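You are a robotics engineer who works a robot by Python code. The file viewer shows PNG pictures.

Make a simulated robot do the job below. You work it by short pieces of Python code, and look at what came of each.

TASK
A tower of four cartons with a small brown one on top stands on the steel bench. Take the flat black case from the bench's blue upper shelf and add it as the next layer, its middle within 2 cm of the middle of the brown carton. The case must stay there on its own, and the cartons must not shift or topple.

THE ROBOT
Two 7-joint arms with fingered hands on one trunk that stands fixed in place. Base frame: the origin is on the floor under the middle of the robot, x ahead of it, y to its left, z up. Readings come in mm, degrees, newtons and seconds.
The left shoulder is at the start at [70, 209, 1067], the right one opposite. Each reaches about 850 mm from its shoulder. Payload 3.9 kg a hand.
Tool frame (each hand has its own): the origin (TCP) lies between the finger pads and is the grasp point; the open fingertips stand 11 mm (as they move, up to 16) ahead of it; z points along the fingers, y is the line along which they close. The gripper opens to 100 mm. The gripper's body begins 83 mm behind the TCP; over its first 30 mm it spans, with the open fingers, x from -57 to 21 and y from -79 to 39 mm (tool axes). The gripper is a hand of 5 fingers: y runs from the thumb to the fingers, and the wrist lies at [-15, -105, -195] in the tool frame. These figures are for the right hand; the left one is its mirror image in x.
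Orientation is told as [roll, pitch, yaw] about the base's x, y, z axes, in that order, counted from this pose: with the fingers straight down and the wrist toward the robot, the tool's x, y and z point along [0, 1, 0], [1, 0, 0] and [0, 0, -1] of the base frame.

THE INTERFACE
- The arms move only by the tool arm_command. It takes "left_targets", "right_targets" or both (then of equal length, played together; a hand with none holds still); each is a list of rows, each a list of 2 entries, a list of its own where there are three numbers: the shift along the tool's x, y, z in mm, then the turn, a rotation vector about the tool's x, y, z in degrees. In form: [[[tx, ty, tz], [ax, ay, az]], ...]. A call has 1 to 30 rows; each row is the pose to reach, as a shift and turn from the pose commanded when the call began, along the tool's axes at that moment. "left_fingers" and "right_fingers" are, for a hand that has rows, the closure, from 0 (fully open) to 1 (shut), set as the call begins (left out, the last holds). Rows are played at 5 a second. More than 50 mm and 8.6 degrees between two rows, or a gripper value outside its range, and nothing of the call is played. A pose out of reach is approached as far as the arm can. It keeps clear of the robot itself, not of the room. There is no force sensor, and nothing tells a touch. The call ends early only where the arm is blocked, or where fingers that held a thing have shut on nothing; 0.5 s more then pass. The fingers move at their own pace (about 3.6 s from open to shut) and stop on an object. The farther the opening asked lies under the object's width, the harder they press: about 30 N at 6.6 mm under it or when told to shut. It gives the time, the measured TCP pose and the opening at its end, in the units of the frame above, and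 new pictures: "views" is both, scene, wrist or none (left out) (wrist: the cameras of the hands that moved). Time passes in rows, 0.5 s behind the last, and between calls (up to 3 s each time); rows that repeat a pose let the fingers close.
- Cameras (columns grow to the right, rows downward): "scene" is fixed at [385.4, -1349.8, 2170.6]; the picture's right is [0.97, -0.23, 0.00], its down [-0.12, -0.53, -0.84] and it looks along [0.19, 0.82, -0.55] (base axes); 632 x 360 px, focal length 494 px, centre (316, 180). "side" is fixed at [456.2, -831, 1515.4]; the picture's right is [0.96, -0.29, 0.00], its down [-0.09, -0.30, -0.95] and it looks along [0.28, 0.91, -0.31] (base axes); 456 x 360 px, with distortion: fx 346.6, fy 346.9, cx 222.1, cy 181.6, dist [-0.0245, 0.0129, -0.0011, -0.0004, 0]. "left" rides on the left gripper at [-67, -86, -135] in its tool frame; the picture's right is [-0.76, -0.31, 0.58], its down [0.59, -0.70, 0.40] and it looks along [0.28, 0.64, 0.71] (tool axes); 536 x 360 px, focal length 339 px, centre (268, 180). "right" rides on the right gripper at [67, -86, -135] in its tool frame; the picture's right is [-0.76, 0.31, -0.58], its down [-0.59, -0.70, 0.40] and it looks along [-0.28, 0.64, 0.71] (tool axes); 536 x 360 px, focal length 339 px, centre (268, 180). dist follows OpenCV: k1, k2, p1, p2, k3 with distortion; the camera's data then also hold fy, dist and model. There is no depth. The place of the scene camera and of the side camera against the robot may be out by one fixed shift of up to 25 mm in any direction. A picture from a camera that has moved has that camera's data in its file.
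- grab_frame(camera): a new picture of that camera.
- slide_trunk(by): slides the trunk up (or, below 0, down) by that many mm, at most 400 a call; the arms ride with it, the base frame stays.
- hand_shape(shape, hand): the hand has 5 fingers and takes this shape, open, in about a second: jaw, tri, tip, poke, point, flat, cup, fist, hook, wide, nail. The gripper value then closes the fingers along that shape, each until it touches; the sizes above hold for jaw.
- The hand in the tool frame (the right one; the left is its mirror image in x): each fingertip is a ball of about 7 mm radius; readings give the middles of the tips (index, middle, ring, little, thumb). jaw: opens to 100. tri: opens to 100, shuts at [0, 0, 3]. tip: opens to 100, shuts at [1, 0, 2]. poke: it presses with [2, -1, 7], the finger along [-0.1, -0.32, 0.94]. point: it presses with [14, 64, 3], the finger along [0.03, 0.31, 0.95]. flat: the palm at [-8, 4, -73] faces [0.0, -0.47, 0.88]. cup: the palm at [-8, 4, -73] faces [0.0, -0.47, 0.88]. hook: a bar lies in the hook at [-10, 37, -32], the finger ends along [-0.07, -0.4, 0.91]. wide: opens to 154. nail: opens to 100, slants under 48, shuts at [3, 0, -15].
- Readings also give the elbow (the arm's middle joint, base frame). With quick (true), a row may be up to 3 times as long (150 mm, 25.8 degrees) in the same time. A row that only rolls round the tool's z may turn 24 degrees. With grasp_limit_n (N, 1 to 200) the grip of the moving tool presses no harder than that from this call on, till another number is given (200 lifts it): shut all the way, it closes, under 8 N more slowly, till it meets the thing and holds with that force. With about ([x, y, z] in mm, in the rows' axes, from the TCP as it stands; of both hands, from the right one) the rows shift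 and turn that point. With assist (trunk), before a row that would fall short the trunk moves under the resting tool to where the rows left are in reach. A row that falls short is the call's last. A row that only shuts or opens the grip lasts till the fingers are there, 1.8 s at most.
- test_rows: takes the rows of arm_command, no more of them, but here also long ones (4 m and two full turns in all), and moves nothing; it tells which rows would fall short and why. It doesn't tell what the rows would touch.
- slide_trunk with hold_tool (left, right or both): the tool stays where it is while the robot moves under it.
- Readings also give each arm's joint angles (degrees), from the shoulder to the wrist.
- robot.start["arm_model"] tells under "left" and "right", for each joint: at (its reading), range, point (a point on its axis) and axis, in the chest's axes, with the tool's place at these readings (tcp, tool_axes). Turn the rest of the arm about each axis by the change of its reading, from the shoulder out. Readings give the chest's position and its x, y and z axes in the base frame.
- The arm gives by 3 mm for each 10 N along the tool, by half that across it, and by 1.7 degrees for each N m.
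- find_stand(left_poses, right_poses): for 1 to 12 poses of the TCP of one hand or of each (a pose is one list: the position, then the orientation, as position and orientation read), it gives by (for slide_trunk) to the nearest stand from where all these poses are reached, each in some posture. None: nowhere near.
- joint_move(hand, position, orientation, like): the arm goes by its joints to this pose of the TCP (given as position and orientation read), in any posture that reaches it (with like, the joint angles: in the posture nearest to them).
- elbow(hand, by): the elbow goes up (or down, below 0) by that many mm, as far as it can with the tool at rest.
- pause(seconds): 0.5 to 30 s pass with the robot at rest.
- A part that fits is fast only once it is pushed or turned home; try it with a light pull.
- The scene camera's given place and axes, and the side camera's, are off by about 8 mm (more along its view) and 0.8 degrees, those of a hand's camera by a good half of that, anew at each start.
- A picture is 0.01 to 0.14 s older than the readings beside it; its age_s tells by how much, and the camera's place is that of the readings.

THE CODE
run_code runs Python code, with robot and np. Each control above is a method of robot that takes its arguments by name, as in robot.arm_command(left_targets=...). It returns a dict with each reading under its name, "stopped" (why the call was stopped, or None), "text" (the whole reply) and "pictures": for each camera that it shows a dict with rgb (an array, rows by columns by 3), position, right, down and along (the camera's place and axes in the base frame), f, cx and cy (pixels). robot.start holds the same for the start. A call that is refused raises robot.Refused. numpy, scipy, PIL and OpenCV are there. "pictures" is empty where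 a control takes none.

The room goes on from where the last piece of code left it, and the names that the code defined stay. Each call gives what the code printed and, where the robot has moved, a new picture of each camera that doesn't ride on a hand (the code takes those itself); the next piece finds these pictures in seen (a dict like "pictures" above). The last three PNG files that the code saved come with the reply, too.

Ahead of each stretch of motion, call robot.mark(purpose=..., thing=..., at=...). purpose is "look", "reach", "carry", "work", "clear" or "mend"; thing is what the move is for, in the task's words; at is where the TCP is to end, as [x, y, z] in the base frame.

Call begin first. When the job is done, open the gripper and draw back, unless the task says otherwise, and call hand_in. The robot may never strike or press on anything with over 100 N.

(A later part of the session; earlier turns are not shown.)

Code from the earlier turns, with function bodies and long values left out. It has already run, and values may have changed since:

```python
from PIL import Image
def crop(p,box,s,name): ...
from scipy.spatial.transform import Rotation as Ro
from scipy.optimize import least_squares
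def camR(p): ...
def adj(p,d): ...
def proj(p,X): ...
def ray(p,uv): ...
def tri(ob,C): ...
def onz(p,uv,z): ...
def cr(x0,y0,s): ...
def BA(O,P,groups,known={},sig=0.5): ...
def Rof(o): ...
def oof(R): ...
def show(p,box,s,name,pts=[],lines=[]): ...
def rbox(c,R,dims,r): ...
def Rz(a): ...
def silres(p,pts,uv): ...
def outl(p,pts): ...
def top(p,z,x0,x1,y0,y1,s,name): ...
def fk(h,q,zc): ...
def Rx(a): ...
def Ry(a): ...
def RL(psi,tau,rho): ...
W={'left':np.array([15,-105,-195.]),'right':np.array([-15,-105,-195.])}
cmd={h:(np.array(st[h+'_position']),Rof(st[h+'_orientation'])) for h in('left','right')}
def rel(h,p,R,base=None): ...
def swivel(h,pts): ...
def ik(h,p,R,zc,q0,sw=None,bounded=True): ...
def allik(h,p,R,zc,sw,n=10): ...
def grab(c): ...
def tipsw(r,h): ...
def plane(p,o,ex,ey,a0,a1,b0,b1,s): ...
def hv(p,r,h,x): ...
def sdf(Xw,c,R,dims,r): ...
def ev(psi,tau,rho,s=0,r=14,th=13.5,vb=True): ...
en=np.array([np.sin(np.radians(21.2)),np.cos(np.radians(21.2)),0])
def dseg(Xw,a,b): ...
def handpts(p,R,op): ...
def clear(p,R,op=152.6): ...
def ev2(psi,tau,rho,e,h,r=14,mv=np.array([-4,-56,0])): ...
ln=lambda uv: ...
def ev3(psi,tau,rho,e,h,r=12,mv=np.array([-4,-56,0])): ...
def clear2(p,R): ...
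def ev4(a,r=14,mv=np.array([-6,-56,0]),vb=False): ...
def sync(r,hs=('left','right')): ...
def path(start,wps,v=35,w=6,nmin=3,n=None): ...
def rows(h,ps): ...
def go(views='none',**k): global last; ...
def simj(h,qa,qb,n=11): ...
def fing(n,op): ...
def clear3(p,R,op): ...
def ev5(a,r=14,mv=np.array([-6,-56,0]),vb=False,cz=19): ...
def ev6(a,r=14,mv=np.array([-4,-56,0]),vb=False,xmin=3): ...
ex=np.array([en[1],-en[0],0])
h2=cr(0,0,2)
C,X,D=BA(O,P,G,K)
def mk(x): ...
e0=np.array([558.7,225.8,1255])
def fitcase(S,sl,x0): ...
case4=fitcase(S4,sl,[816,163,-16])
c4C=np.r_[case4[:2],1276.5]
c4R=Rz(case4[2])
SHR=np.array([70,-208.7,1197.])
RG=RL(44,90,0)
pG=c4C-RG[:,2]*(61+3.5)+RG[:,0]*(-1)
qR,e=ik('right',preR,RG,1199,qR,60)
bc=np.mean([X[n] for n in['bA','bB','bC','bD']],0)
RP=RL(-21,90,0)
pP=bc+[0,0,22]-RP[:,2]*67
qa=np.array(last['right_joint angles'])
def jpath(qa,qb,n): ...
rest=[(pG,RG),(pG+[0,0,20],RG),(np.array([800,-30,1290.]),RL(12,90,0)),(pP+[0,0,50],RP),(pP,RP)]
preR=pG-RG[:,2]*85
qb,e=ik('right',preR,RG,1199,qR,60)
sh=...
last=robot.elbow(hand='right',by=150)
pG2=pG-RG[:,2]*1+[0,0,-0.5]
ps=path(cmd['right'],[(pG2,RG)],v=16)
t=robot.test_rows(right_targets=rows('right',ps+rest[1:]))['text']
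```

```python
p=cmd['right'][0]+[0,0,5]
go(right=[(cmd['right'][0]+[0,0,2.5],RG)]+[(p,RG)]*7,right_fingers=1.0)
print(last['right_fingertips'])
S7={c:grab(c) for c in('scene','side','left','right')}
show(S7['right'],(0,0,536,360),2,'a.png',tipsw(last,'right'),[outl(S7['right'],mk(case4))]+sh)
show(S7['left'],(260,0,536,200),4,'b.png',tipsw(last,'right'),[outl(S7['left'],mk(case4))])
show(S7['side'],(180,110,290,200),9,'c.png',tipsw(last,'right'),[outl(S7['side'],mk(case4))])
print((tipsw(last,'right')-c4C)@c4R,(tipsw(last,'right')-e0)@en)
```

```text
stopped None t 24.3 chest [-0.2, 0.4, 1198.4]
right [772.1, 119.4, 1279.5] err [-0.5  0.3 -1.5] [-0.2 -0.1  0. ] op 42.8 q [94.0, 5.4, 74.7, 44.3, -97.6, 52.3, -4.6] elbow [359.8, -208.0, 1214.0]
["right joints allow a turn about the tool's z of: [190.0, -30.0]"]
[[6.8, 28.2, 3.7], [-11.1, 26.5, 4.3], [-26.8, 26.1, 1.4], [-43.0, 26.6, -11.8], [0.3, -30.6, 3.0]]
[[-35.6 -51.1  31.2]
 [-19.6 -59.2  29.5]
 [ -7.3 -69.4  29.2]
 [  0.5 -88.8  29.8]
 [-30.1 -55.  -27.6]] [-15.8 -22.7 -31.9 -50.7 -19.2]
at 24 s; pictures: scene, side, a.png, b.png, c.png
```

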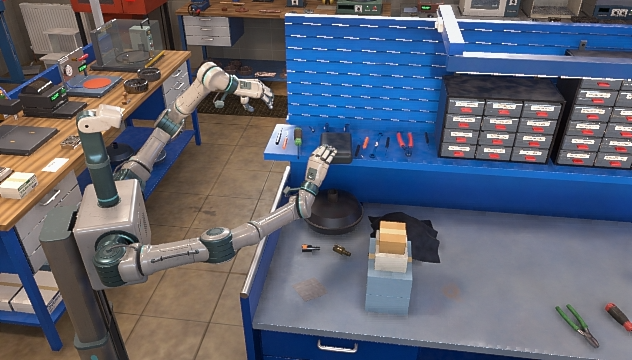

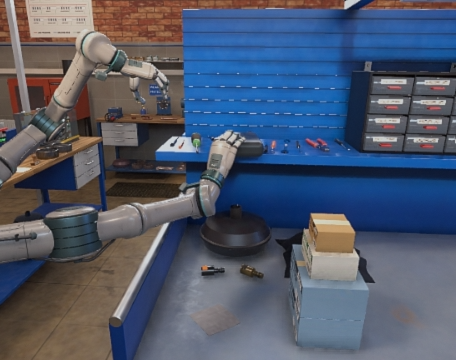

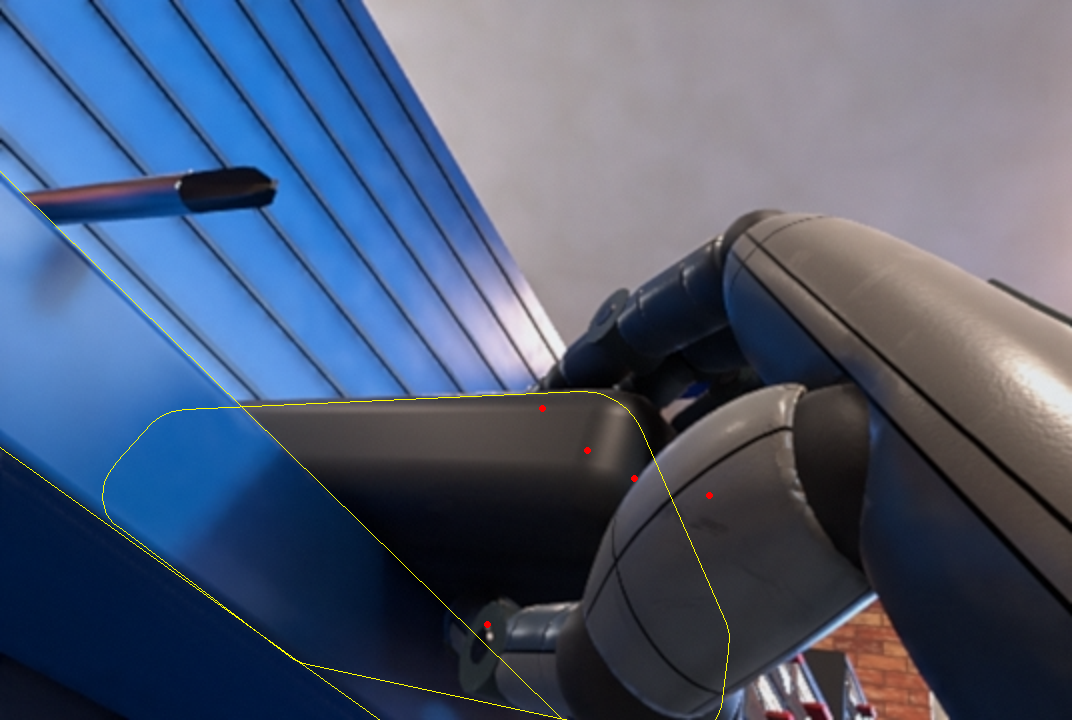

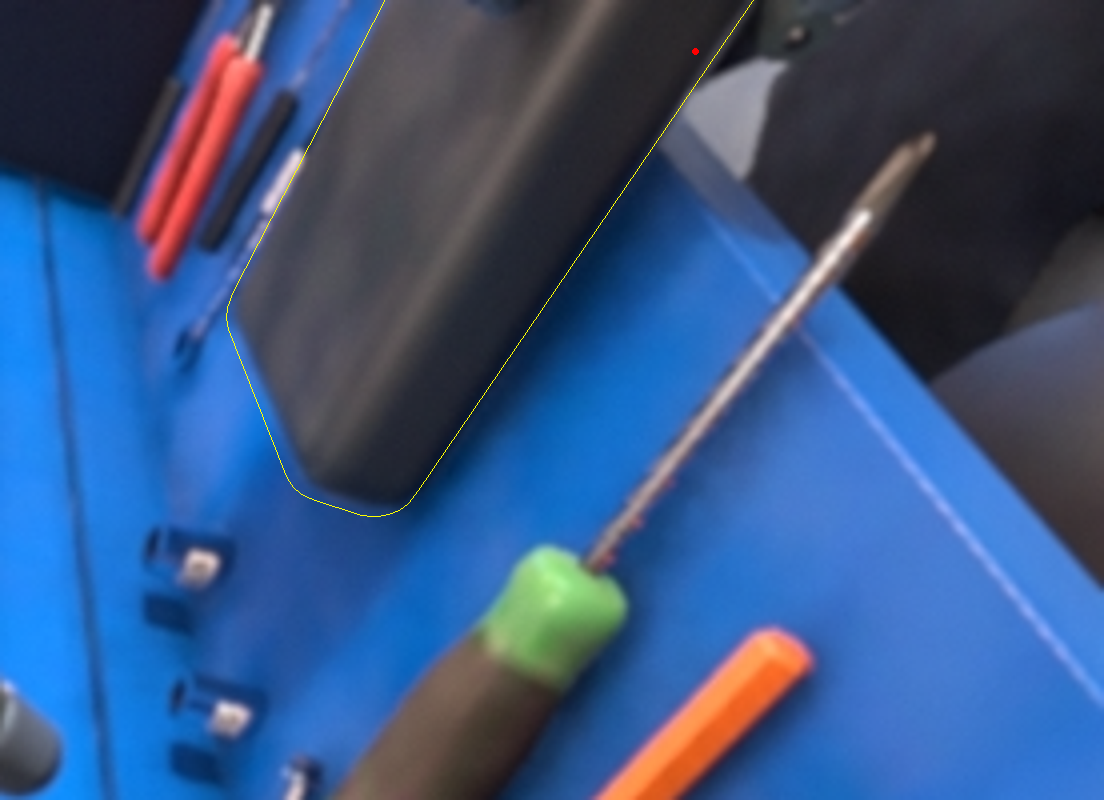

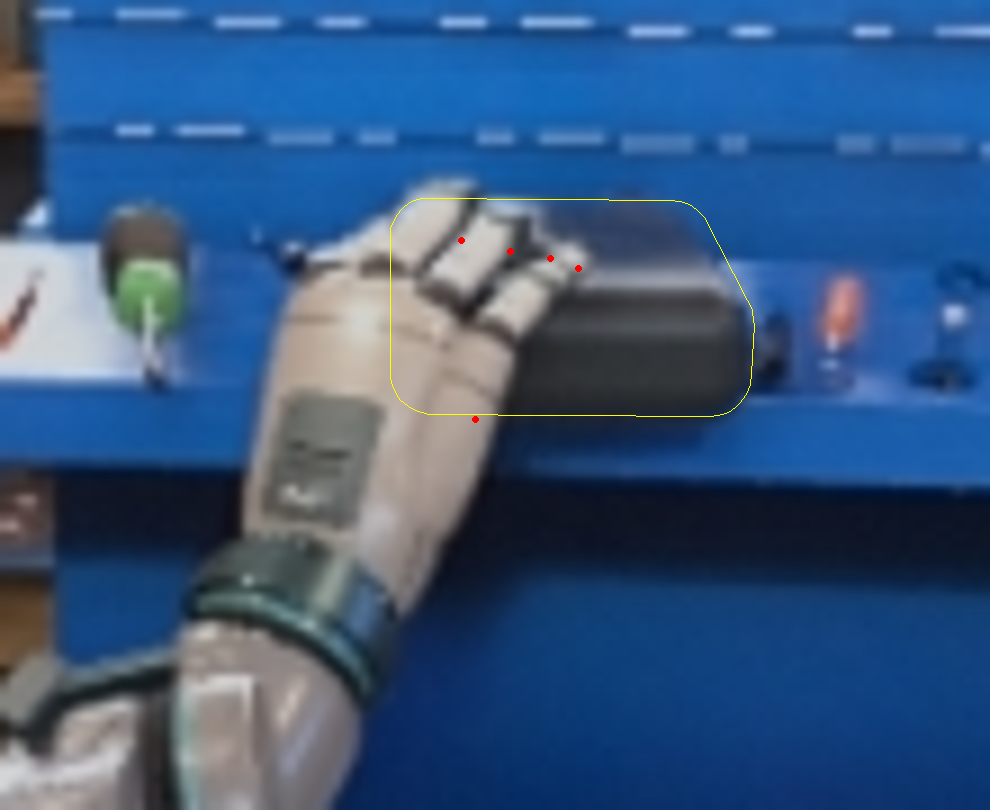

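```python
g7=last
robot.mark(purpose='carry',thing='flat black case',at=[float(x) for x in pP])
go(right=path(cmd['right'],[(cmd['right'][0]+[0,0,26],RG)],v=7))
print(last['right_fingertips']); g8=last
S8={c:grab(c) for c in('scene','side','left','right')}
up=mk(case4)+[-1,-3,26]
show(S8['right'],(0,0,536,360),2,'a.png',tipsw(last,'right'),[outl(S8['right'],up)])
show(S8['left'],(260,0,536,200),4,'b.png',tipsw(last,'right'),[outl(S8['left'],up)])
show(S8['side'],(180,100,290,190),9,'c.png',tipsw(last,'right'),[outl(S8['side'],up)])
```

```text
stopped None t 26.5 chest [0.7, -0.4, 1198.9]
right [773.5, 120.2, 1305.7] err [ 0.9  1.1 -1.3] [-0.2  0.2  0. ] op 32.0 q [96.7, 5.7, 74.7, 44.8, -95.8, 49.6, -3.2] elbow [357.1, -207.2, 1227.6]
["right joints allow a turn about the tool's z of: [180.0, -30.0]"]
[[5.0, 24.9, 3.9], [-11.8, 24.3, 4.7], [-27.5, 24.0, 0.6], [-42.7, 23.9, -11.6], [1.2, -28.9, 3.1]]
at 26 s; pictures: scene, side, a.png, b.png, c.png
```

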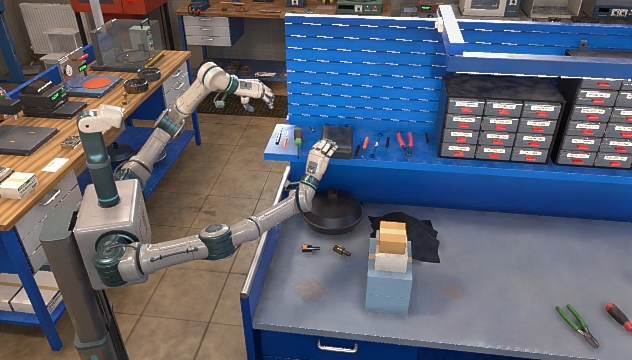

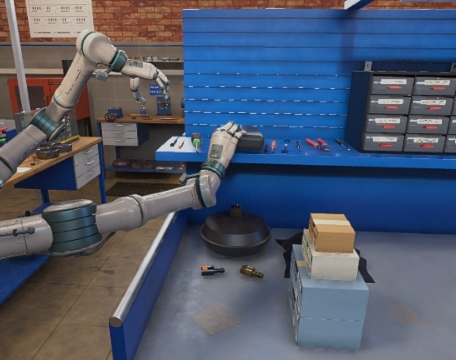

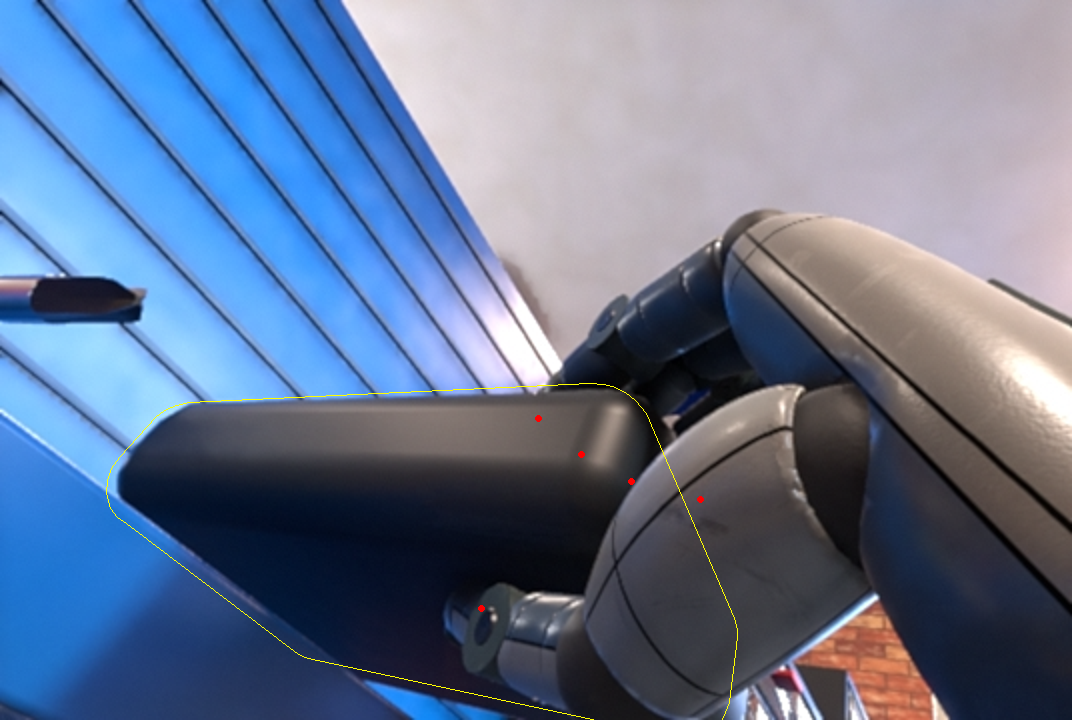

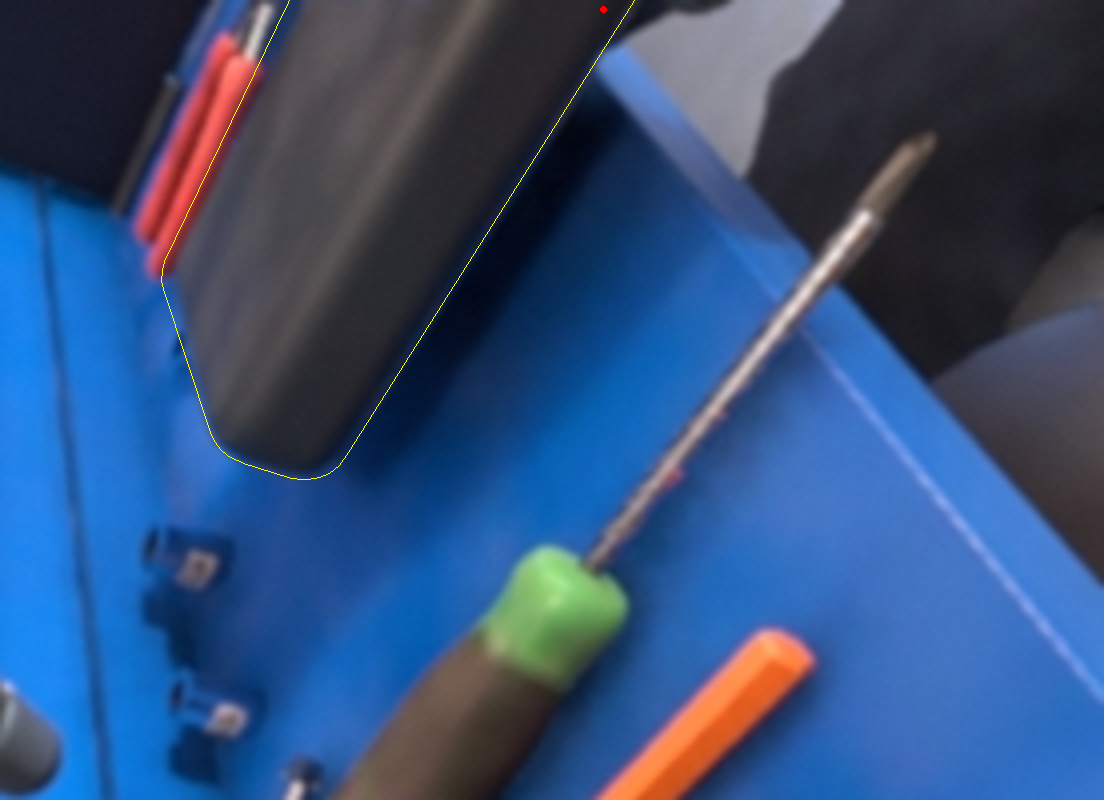

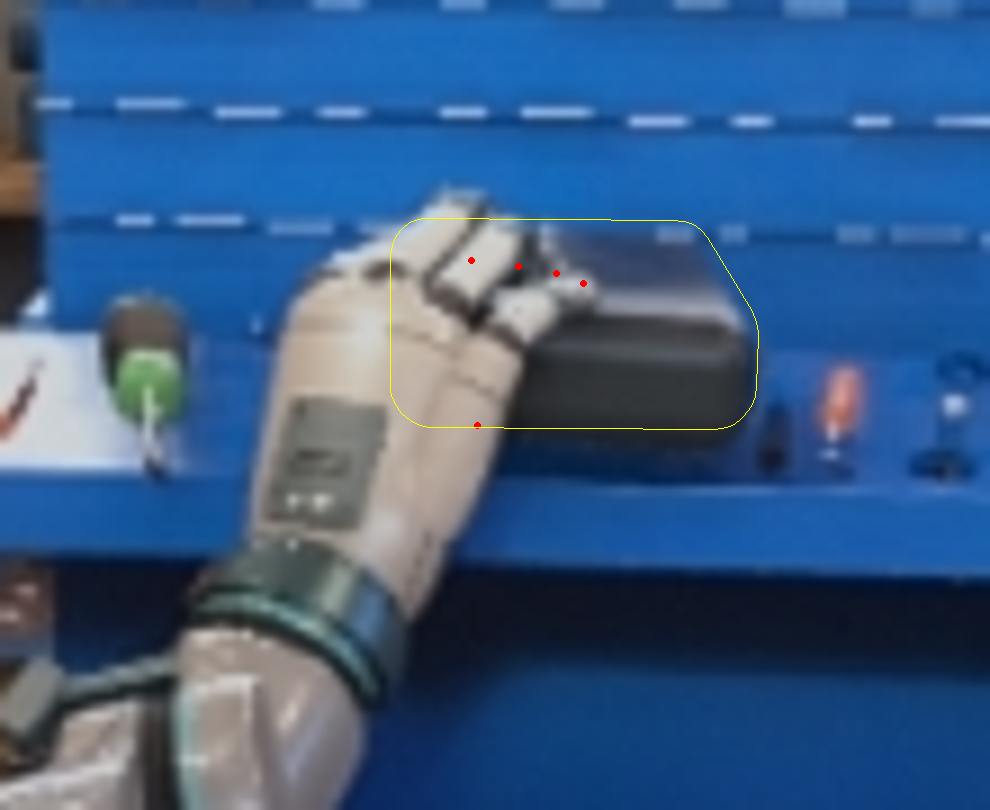

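```python
crop(S8['scene'],(295,115,365,175),14,'a.png'); crop(S8['side'],(205,115,280,165),14,'b.png')
Image.fromarray((255*(S8['right']['rgb']/255.)**.55).astype(np.uint8)).resize((1072,720),Image.BICUBIC).save('c.png')
```

```text
at 26 s; pictures: a.png, b.png, c.png
```

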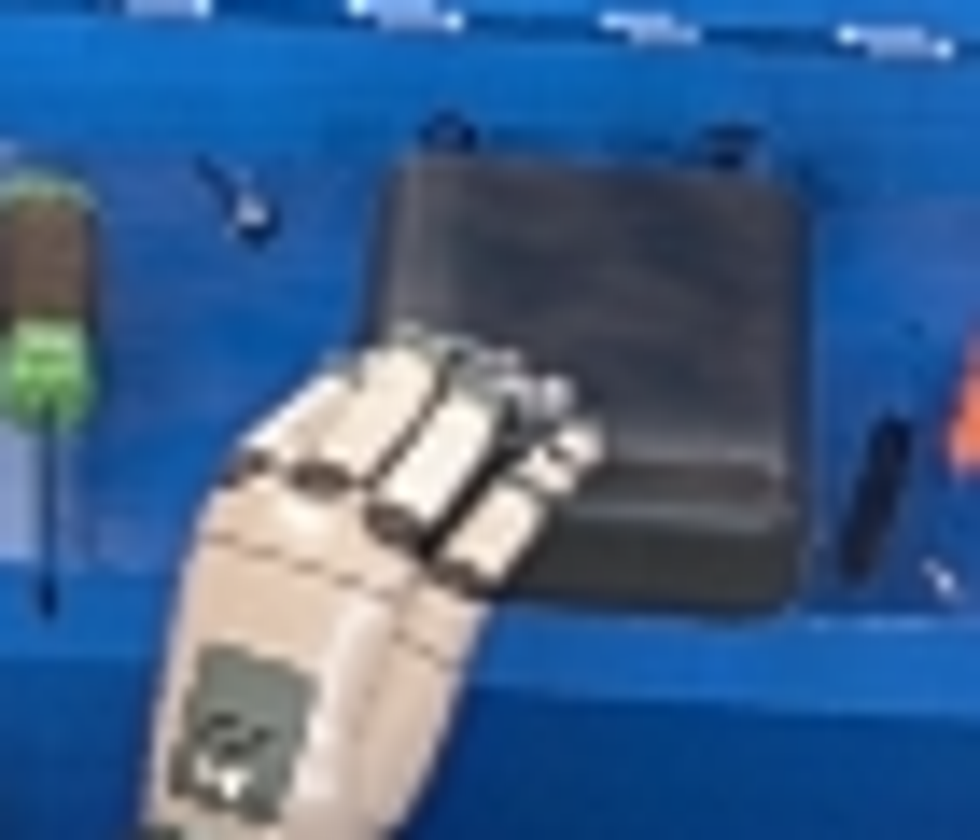

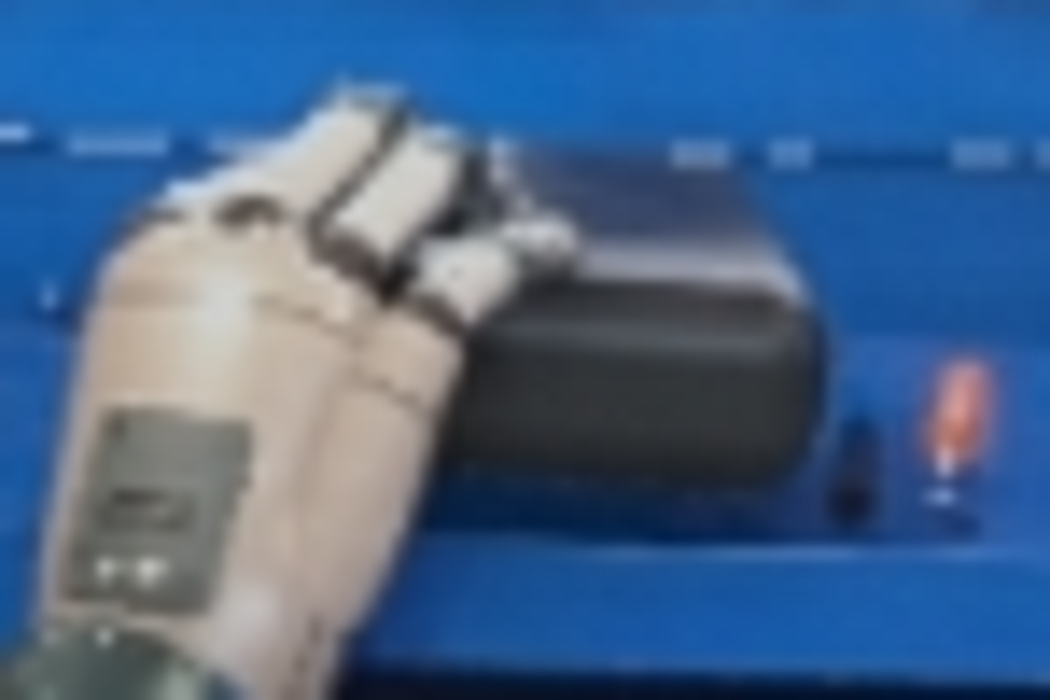

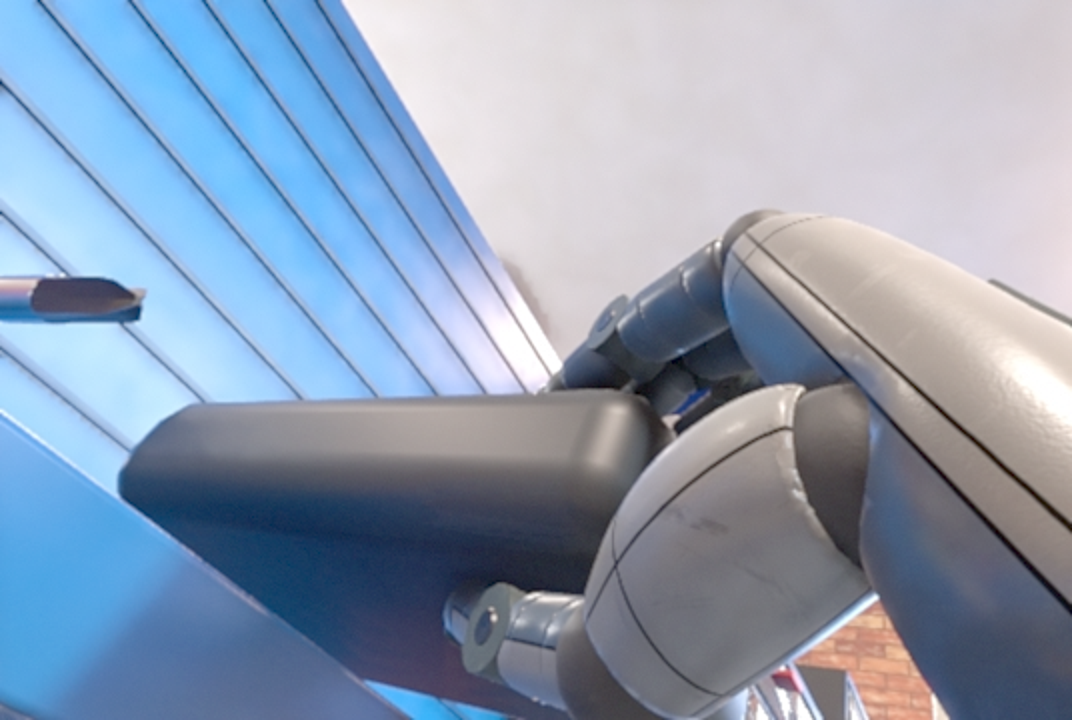

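```python
def fit6(S,sl,c0,R0_,free=False):
    def m(x): return c0+x[:3],Ro.from_rotvec(np.radians(x[3:6])).as_matrix()@R0_,DIM+(x[6:10] if free else 0)
    def f(x):
        c,R,d=m(x); pts=rbox(c,R,d[:3],d[3])
        return np.concatenate([silres(S[k],pts,sl[k])*({'left':.6,'right':.25}.get(k,1)) for k in sl]+[x[6:10]*.3])
    s=least_squares(f,np.full(10,.01),x_scale=1.); c,R,d=m(s.x)
    print('c',c,'rpy',Ro.from_matrix(R).as_euler('xyz',degrees=True),'dims',d,'res',s.fun); return c,R,d
DIM=np.array([117,175,44,14.])
a=cr(295,115,14); b=cr(205,115,14); l=cr(260,0,4)
sl={'scene':[a(*q) for q in[(366,320),(380,200),(405,160),(520,157),(660,168),(780,180),(812,230),(806,400),(802,560),(780,608),(700,615),(540,603)]],
'side':[b(*q) for q in[(560,148),(720,160),(775,235),(825,340),(818,430),(770,487),(640,480),(480,468)]],
'right':[h2(*q) for q in[(520,394),(350,399),(195,404),(150,432),(119,480),(128,502),(375,681),(520,715),(630,393),(668,425)]],
'left':[l(*q) for q in[(298,10),(240,130),(174,280),(195,370),(222,445),(300,470),(340,452),(480,235),(605,45)]]}
c8,R8,d8=fit6(S8,sl,c4C+[0,0,25],c4R,True)
def pose(r,h='right'): return np.array(r[h+'_position']),Rof(r[h+'_orientation'])
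pt,Rt=pose(g8); cin=Rt.T@(c8-pt); Rin=Rt.T@R8; print('in hand',cin,Rin[:,2]*57.3)
print('tips in case',(tipsw(g8,'right')-c8)@R8)
def level(yaw):
    R=RL(yaw,90,0); n=R@Rin[:,2]; ax=np.cross(n,[0,0,1]); return Ro.from_rotvec(ax).as_matrix()@R
bR=Rz(-21.2)
print((np.array([X[n] for n in['bA','bB','bC','bD']])-bc)@bR)
for yaw in(-35,-30,-25,-21,-10,0,10):
    R=level(yaw); p=bc+[0,0,22]-bR[:,0]*3-R@cin
    print(yaw,p,'reach',round(np.linalg.norm(p+R@W['right']-SHR)),'thumb',(p+R@np.array(g8['right_fingertips'][4])-bc)@bR,'case yaw',Ro.from_matrix(R@Rin).as_euler('xyz',degrees=True))
```

```text
c [ 816.8  159.4 1301.8] rpy [  1.    3.1 -17.2] dims [115.3 176.1  43.4  14.3] res [-0.1 -0.1 -0.2 -0.2 -0.2 -0.2 -0.  -0.4 -0.3 -0.1 -0.1 -0.1 -0.6 -0.4 -0.2 -0.   0.1  0.3  0.1 -0.1 -0.3 -0.2 -0.1  0.1 -0.1 -0.6  0.1 -0.1 -0.   0.2  0.6
  0.2  0.1  0.2  0.5  0.   0.2  0.   0.2 -0.5  0.3 -0.2  0.1]
in hand [-1.9 -3.6 58.4] [-3.2 57.2  0.4]
tips in case [[-33.8 -43.8  27.7]
 [-18.7 -51.2  28.1]
 [ -6.9 -62.4  28.6]
 [  0.5 -80.4  29.3]
 [-28.  -47.5 -25.8]]
[[-39.8  48.    0.3]
 [ 40.4  50.2   0. ]
 [ 39.1 -49.    0. ]
 [-39.6 -49.2  -0.4]]
-35 [ 848.9 -180.9 1194.7] reach 629 thumb [-56.1  14.7  -3.8] case yaw [  0.    0.  -96.2]
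-30 [ 846.  -185.1 1194.7] reach 615 thumb [-57.2  10.1  -3.8] case yaw [  0.    0.  -91.2]
-25 [ 843.5 -189.6 1194.7] reach 604 thumb [-57.9   5.3  -3.8] case yaw [  0.    0.  -86.2]
-21 [ 841.7 -193.3 1194.7] reach 596 thumb [-58.1   1.5  -3.8] case yaw [  0.    0.  -82.2]
-10 [ 838.3 -203.9 1194.7] reach 584 thumb [-57.4  -9.1  -3.8] case yaw [  0.    0.  -71.2]
0 [ 837.1 -214.1 1194.7] reach 583 thumb [-55.  -18.4  -3.8] case yaw [  0.    0.  -61.2]
10 [ 837.6 -224.2 1194.7] reach 594 thumb [-51.  -27.1  -3.8] case yaw [  0.    0.  -51.2]
at 26 s; pictures: none, as the robot has not moved
```

```python
DIM=np.array([116,176,43.6,14.2])
RP=level(-17); pP=bc+[0,0,21.8]-bR[:,0]*3-RP@cin
p=cmd['right'][0]
ps=path(cmd['right'],[(p+[-2,-45,8],level(38)),(np.array([812,-70,1295.]),level(10)),(pP+[-3,18,52],level(-14)),(pP+[0,0,30],RP)],v=22,w=4)
print(len(ps),[round(np.linalg.norm(q+R@W['right']-SHR)) for q,R in ps])
t=robot.test_rows(right_targets=rows('right',ps+[(pP,RP)]))['text']; print(t[:200])
if t.startswith('every'):
    robot.mark(purpose='carry',thing='flat black case',at=[float(x) for x in pP])
    go(right=ps); g9=last; print(last['right_fingertips'])
    S9={c:grab(c) for c in('scene','side','right')}
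    pt,Rt=pose(g9); cs=rbox(pt+Rt@cin,Rt@Rin,DIM[:3],DIM[3]); bt=[X[n] for n in['bA','bB','bC','bD','bA']]
    show(S9['right'],(0,0,536,360),2,'a.png',tipsw(last,'right'),[outl(S9['right'],cs),bt])
    show(S9['scene'],(335,180,435,280),9,'b.png',tipsw(last,'right'),[outl(S9['scene'],cs),bt])
    show(S9['side'],(260,165,390,275),8,'c.png',tipsw(last,'right'),[outl(S9['side'],cs),bt])
```

```text
23 [600, 597, 593, 587, 580, 571, 565, 561, 560, 559, 560, 561, 561, 562, 564, 567, 571, 576, 579, 582, 584, 585, 586]
every row is in reach
right fingertips at the last pose, as now bent (base frame): [[846.0, -192.0, 1218.0], [841.0, -208.0, 1218.0], [833.0, -222.0, 1219.0], [818.0, -233.0, 1218.0], [844.0, -199.0, 
stopped None t 31.2 chest [-0.5, 1.0, 1199.4]
right [839.8, -196.0, 1223.3] err [-0.5  1.1 -1.2] [0.1 0.1 0.1] op 32.0 q [84.7, 23.8, 83.9, 53.3, -70.8, 73.3, -75.2] elbow [342.0, -296.3, 1175.0]
["right joints allow a turn about the tool's z of: [60.0, -210.0]"]
[[5.1, 23.2, 4.3], [-11.8, 24.3, 4.7], [-27.5, 23.8, 0.7], [-43.6, 23.8, -10.9], [-1.3, -30.1, 2.8]]
at 31 s; pictures: scene, side, a.png, b.png, c.png
```

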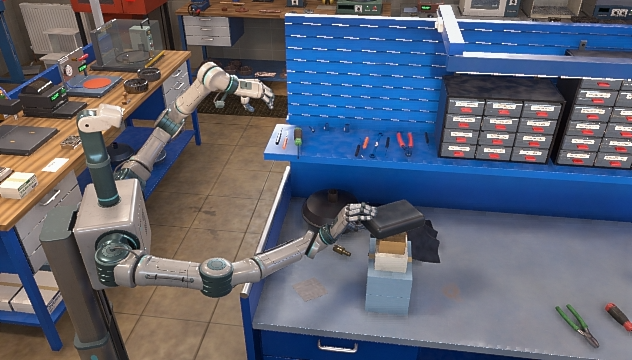

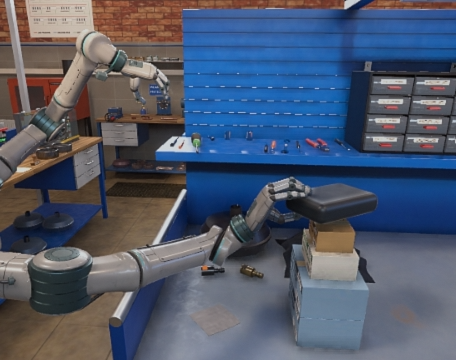

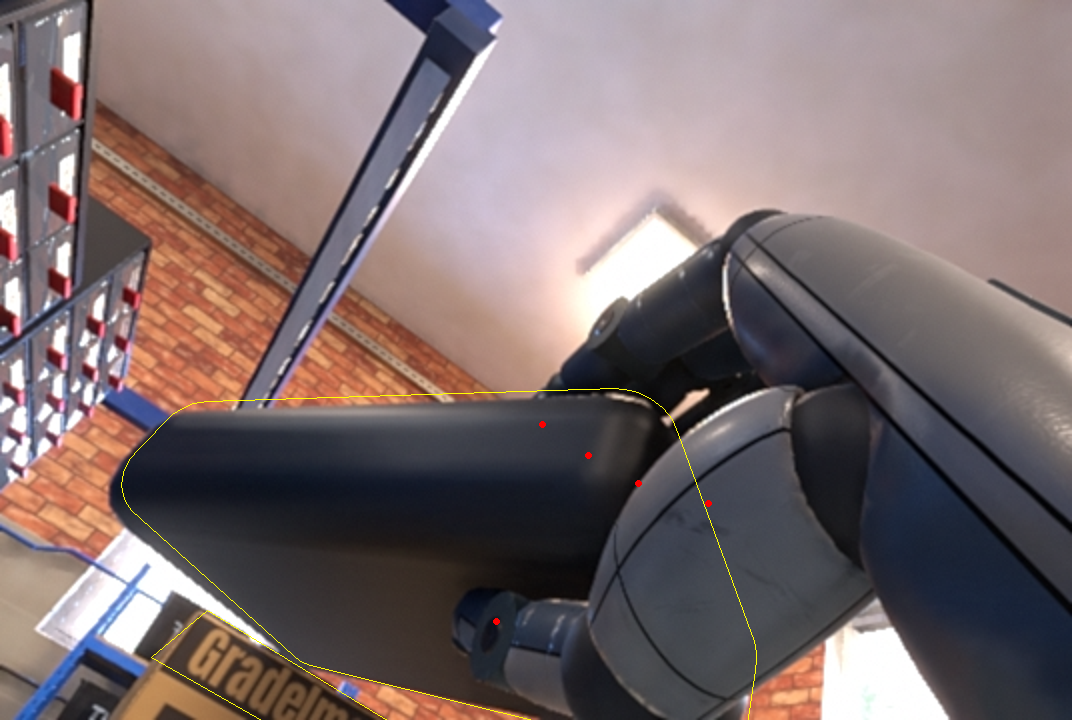

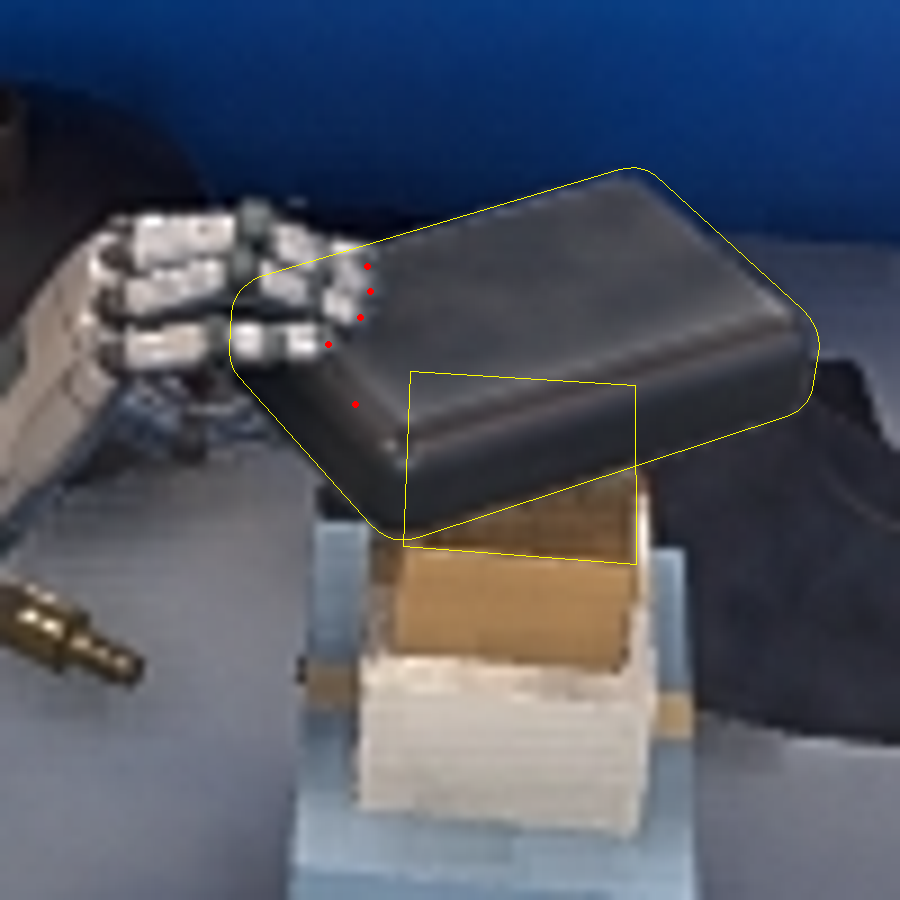

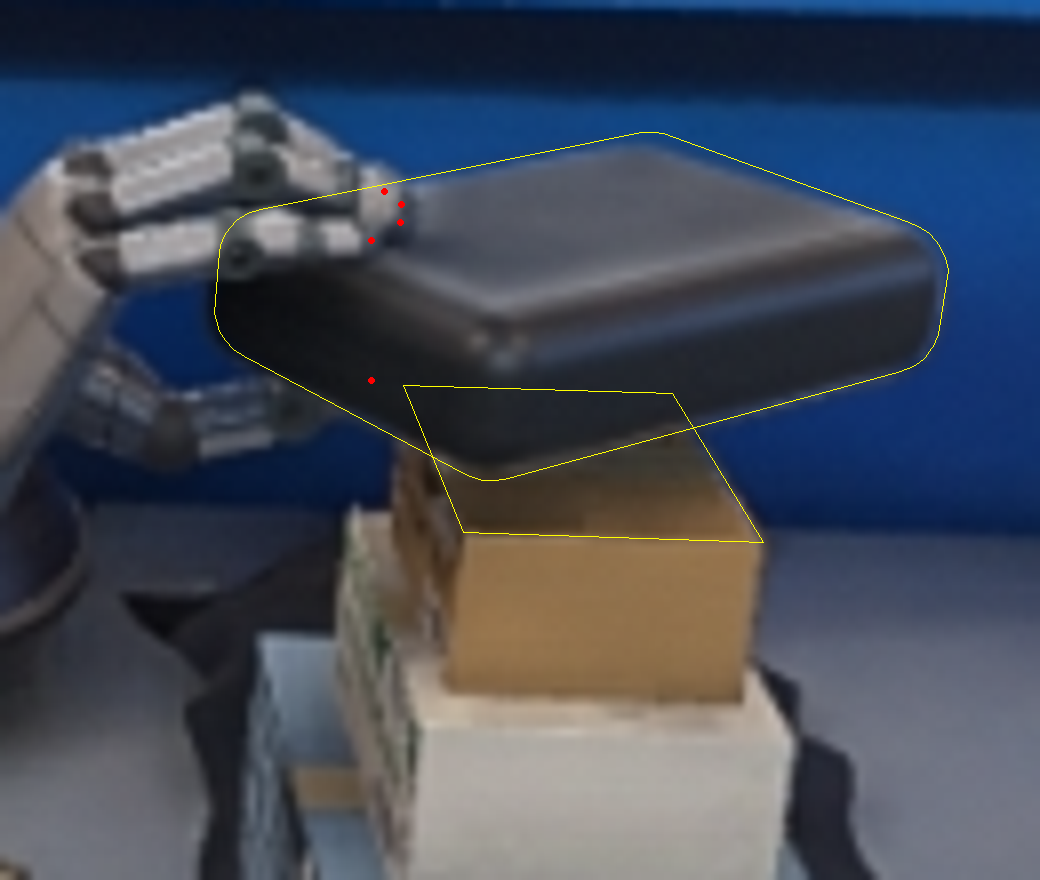

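```python
a=cr(335,180,9); b=cr(260,165,8)
sl={'right':[h2(*q) for q in[(520,400),(350,406),(190,412),(135,450),(110,490),(122,520),(200,587),(290,655),(350,680),(450,704),(620,396),(660,411)]],
'scene':[a(*q) for q in[(420,236),(520,205),(620,176),(650,183),(730,250),(810,330),(812,385),(790,415),(620,466),(410,535),(380,530),(300,450)]],
'side':[b(*q) for q in[(450,180),(550,160),(640,142),(680,150),(800,190),(915,232),(937,280),(928,350),(890,373),(700,422),(500,472),(400,440),(240,355),(212,310)]]}
c9,R9,d9=fit6(S9,sl,pt+Rt@cin,Rt@Rin,True)
print('rel carton',(c9-bc)@bR,'tips',(tipsw(g9,'right')-c9)@R9,'thumb',(tipsw(g9,'right')[4]-bc)@bR)
c9b,R9b,_=fit6(S9,{k:sl[k] for k in('scene','side')},c9,R9,False); print((c9b-bc)@bR)
cs=rbox(c9,R9,d9[:3],d9[3])
def gam(p): q=dict(p); q['rgb']=(255*(p['rgb']/255.)**.6).astype(np.uint8); return q
show(gam(S9['right']),(30,180,400,360),3,'a.png',[],[outl(S9['right'],cs),bt])
show(gam(S9['scene']),(335,180,435,280),9,'b.png',[],[outl(S9['scene'],cs)])
show(gam(S9['side']),(260,165,390,275),8,'c.png',[],[outl(S9['side'],cs)])
```

```text
c [ 894.9 -213.8 1218.5] rpy [ -0.9  -1.4 -77.8] dims [114.8 176.8  43.6  14.8] res [-0.4 -0.3 -0.3  0.   0.3 -0.   0.2 -0.3  0.4  0.5 -0.2  0.1 -0.1  0.1  0.1 -0.1  0.  -0.3  0.2  0.2 -0.3 -0.   0.1  0.2 -0.   0.1  0.3  0.3  0.2  0.  -0.4
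  0.3 -0.2 -0.2 -0.4  0.1 -0.5  0.3 -0.4  0.2  0.   0.2]
rel carton [-4.4  1.9 48.9] tips [[-32.  -43.7  27.8]
 [-17.  -51.6  29.4]
 [ -5.3 -62.7  29.2]
 [  3.2 -80.7  29.6]
 [-25.7 -48.5 -25.3]] thumb [-59.1  -4.1  23.7]
c [ 894.2 -213.9 1219.1] rpy [ -1.   -1.9 -78.1] dims [116.  176.   43.6  14.2] res [-0.4 -0.2 -0.  -0.1  0.1 -0.3  0.2  0.1 -0.3  0.1  0.   0.1 -0.3 -0.1  0.2  0.2  0.1 -0.3 -0.5  0.1 -0.2 -0.1 -0.1  0.2 -0.6 -0.2  0.   0.   0.   0. ]
[-5.1  1.6 49.5]
at 31 s; pictures: a.png, b.png, c.png
```

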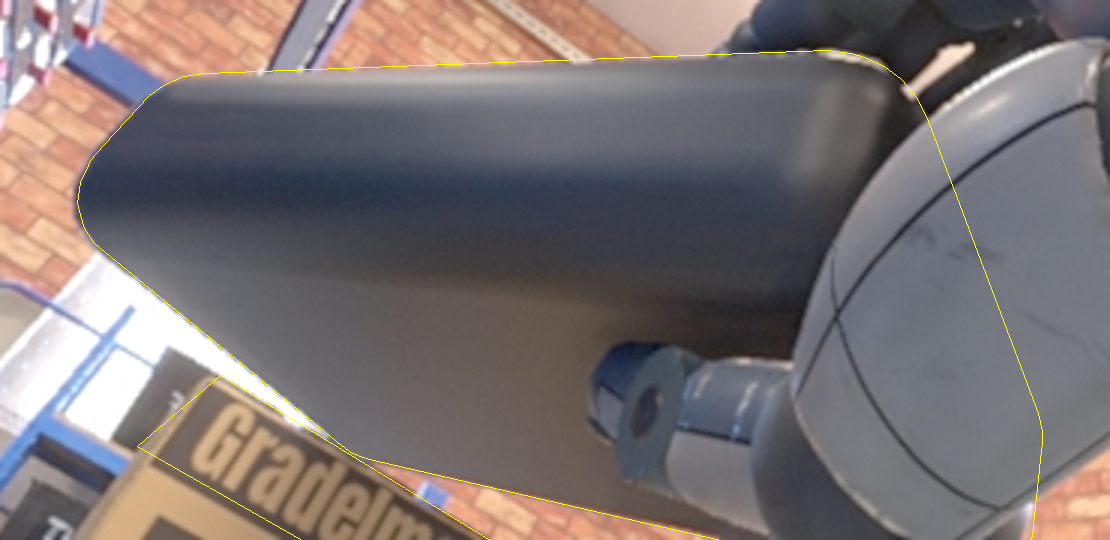

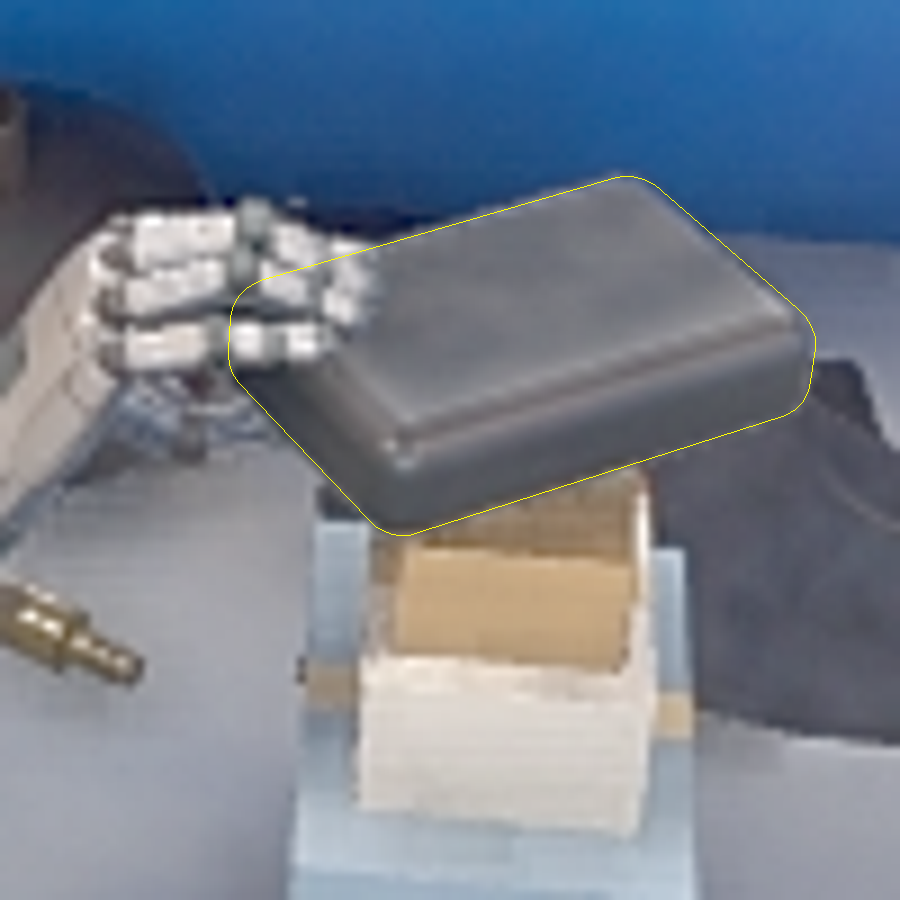

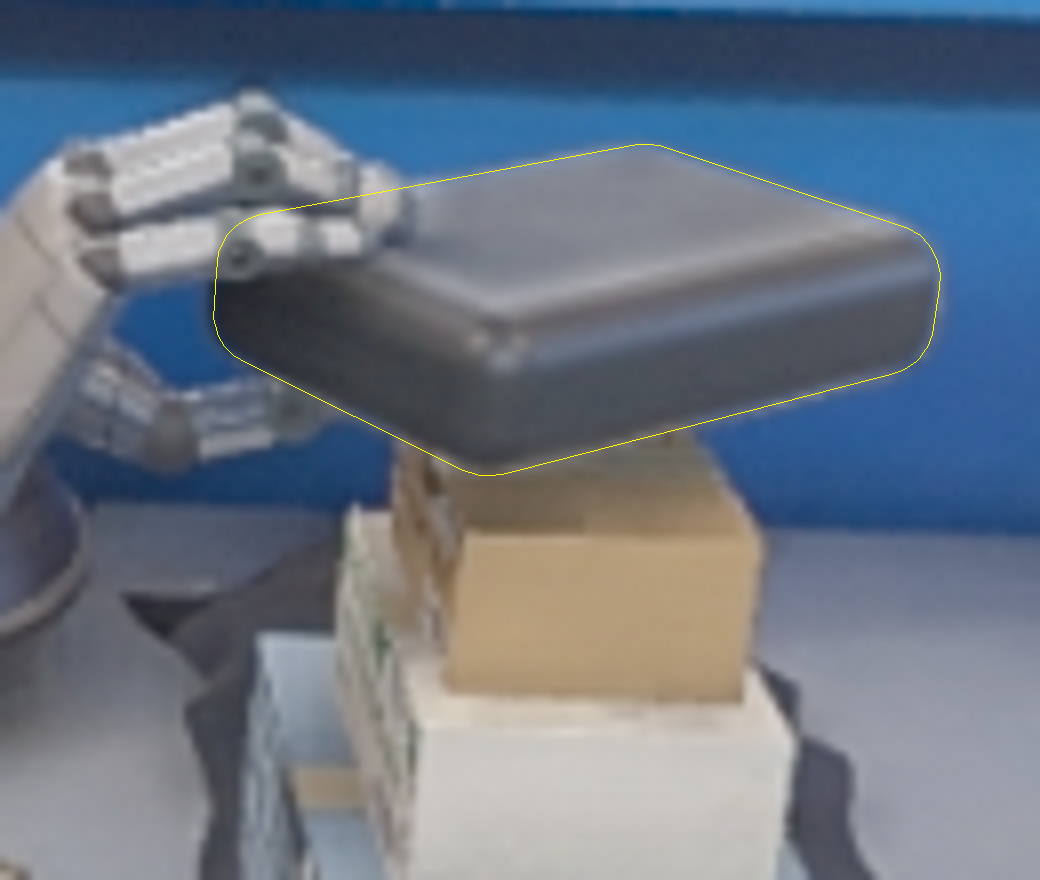

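```python
dR=Ro.from_rotvec(np.cross(R9[:,2],[0,0,1])).as_matrix()
pt,Rt=pose(g9); cin=Rt.T@(c9-pt); Rin=Rt.T@R9
ctg=bc+bR@[-4,0,21.8]
pn=ctg-dR@Rt@cin; dp=pn-pt; print(dp)
p,R=cmd['right']; rv=Ro.from_matrix(dR).as_rotvec()
ps=[]
for u in(.1,.3,.52,.72,.86,.95,1):
    w=min(1,u/.72); ps.append((p+dp*[w,w,u],Ro.from_rotvec(rv*w).as_matrix()@R))
robot.mark(purpose='carry',thing='flat black case',at=[float(x) for x in pn])
go(right=ps); g10=last; print(last['right_fingertips'])
S10={c:grab(c) for c in('scene','side','right')}
pt,Rt=pose(g10); cs=rbox(pt+Rt@cin,Rt@Rin,d9[:3],d9[3]); print((pt+Rt@cin-bc)@bR)
show(gam(S10['right']),(30,180,400,360),3,'a.png',[],[outl(S10['right'],cs),bt])
show(gam(S10['scene']),(335,180,435,280),9,'b.png',[],[outl(S10['scene'],cs)])
show(gam(S10['side']),(260,165,390,275),8,'c.png',[],[outl(S10['side'],cs)])
```

```text
[ -0.3  -2.1 -27.2]
stopped None t 32.9 chest [0.5, 0.7, 1199.5]
right [840.0, -198.3, 1195.7] err [ 0.1  0.8 -1.6] [-0.3  0.2  0.4] op 31.2 q [82.0, 22.7, 84.4, 51.1, -73.5, 75.4, -72.9] elbow [347.0, -293.4, 1159.6]
["right joints allow a turn about the tool's z of: [60.0, -220.0]"]
[[6.3, 24.5, 4.0], [-10.8, 24.2, 3.7], [-28.2, 23.8, 1.2], [-43.2, 24.5, -10.6], [-0.1, -29.9, 2.9]]
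[-3.4  0.3 21.4]
at 33 s; pictures: scene, side, a.png, b.png, c.png
```

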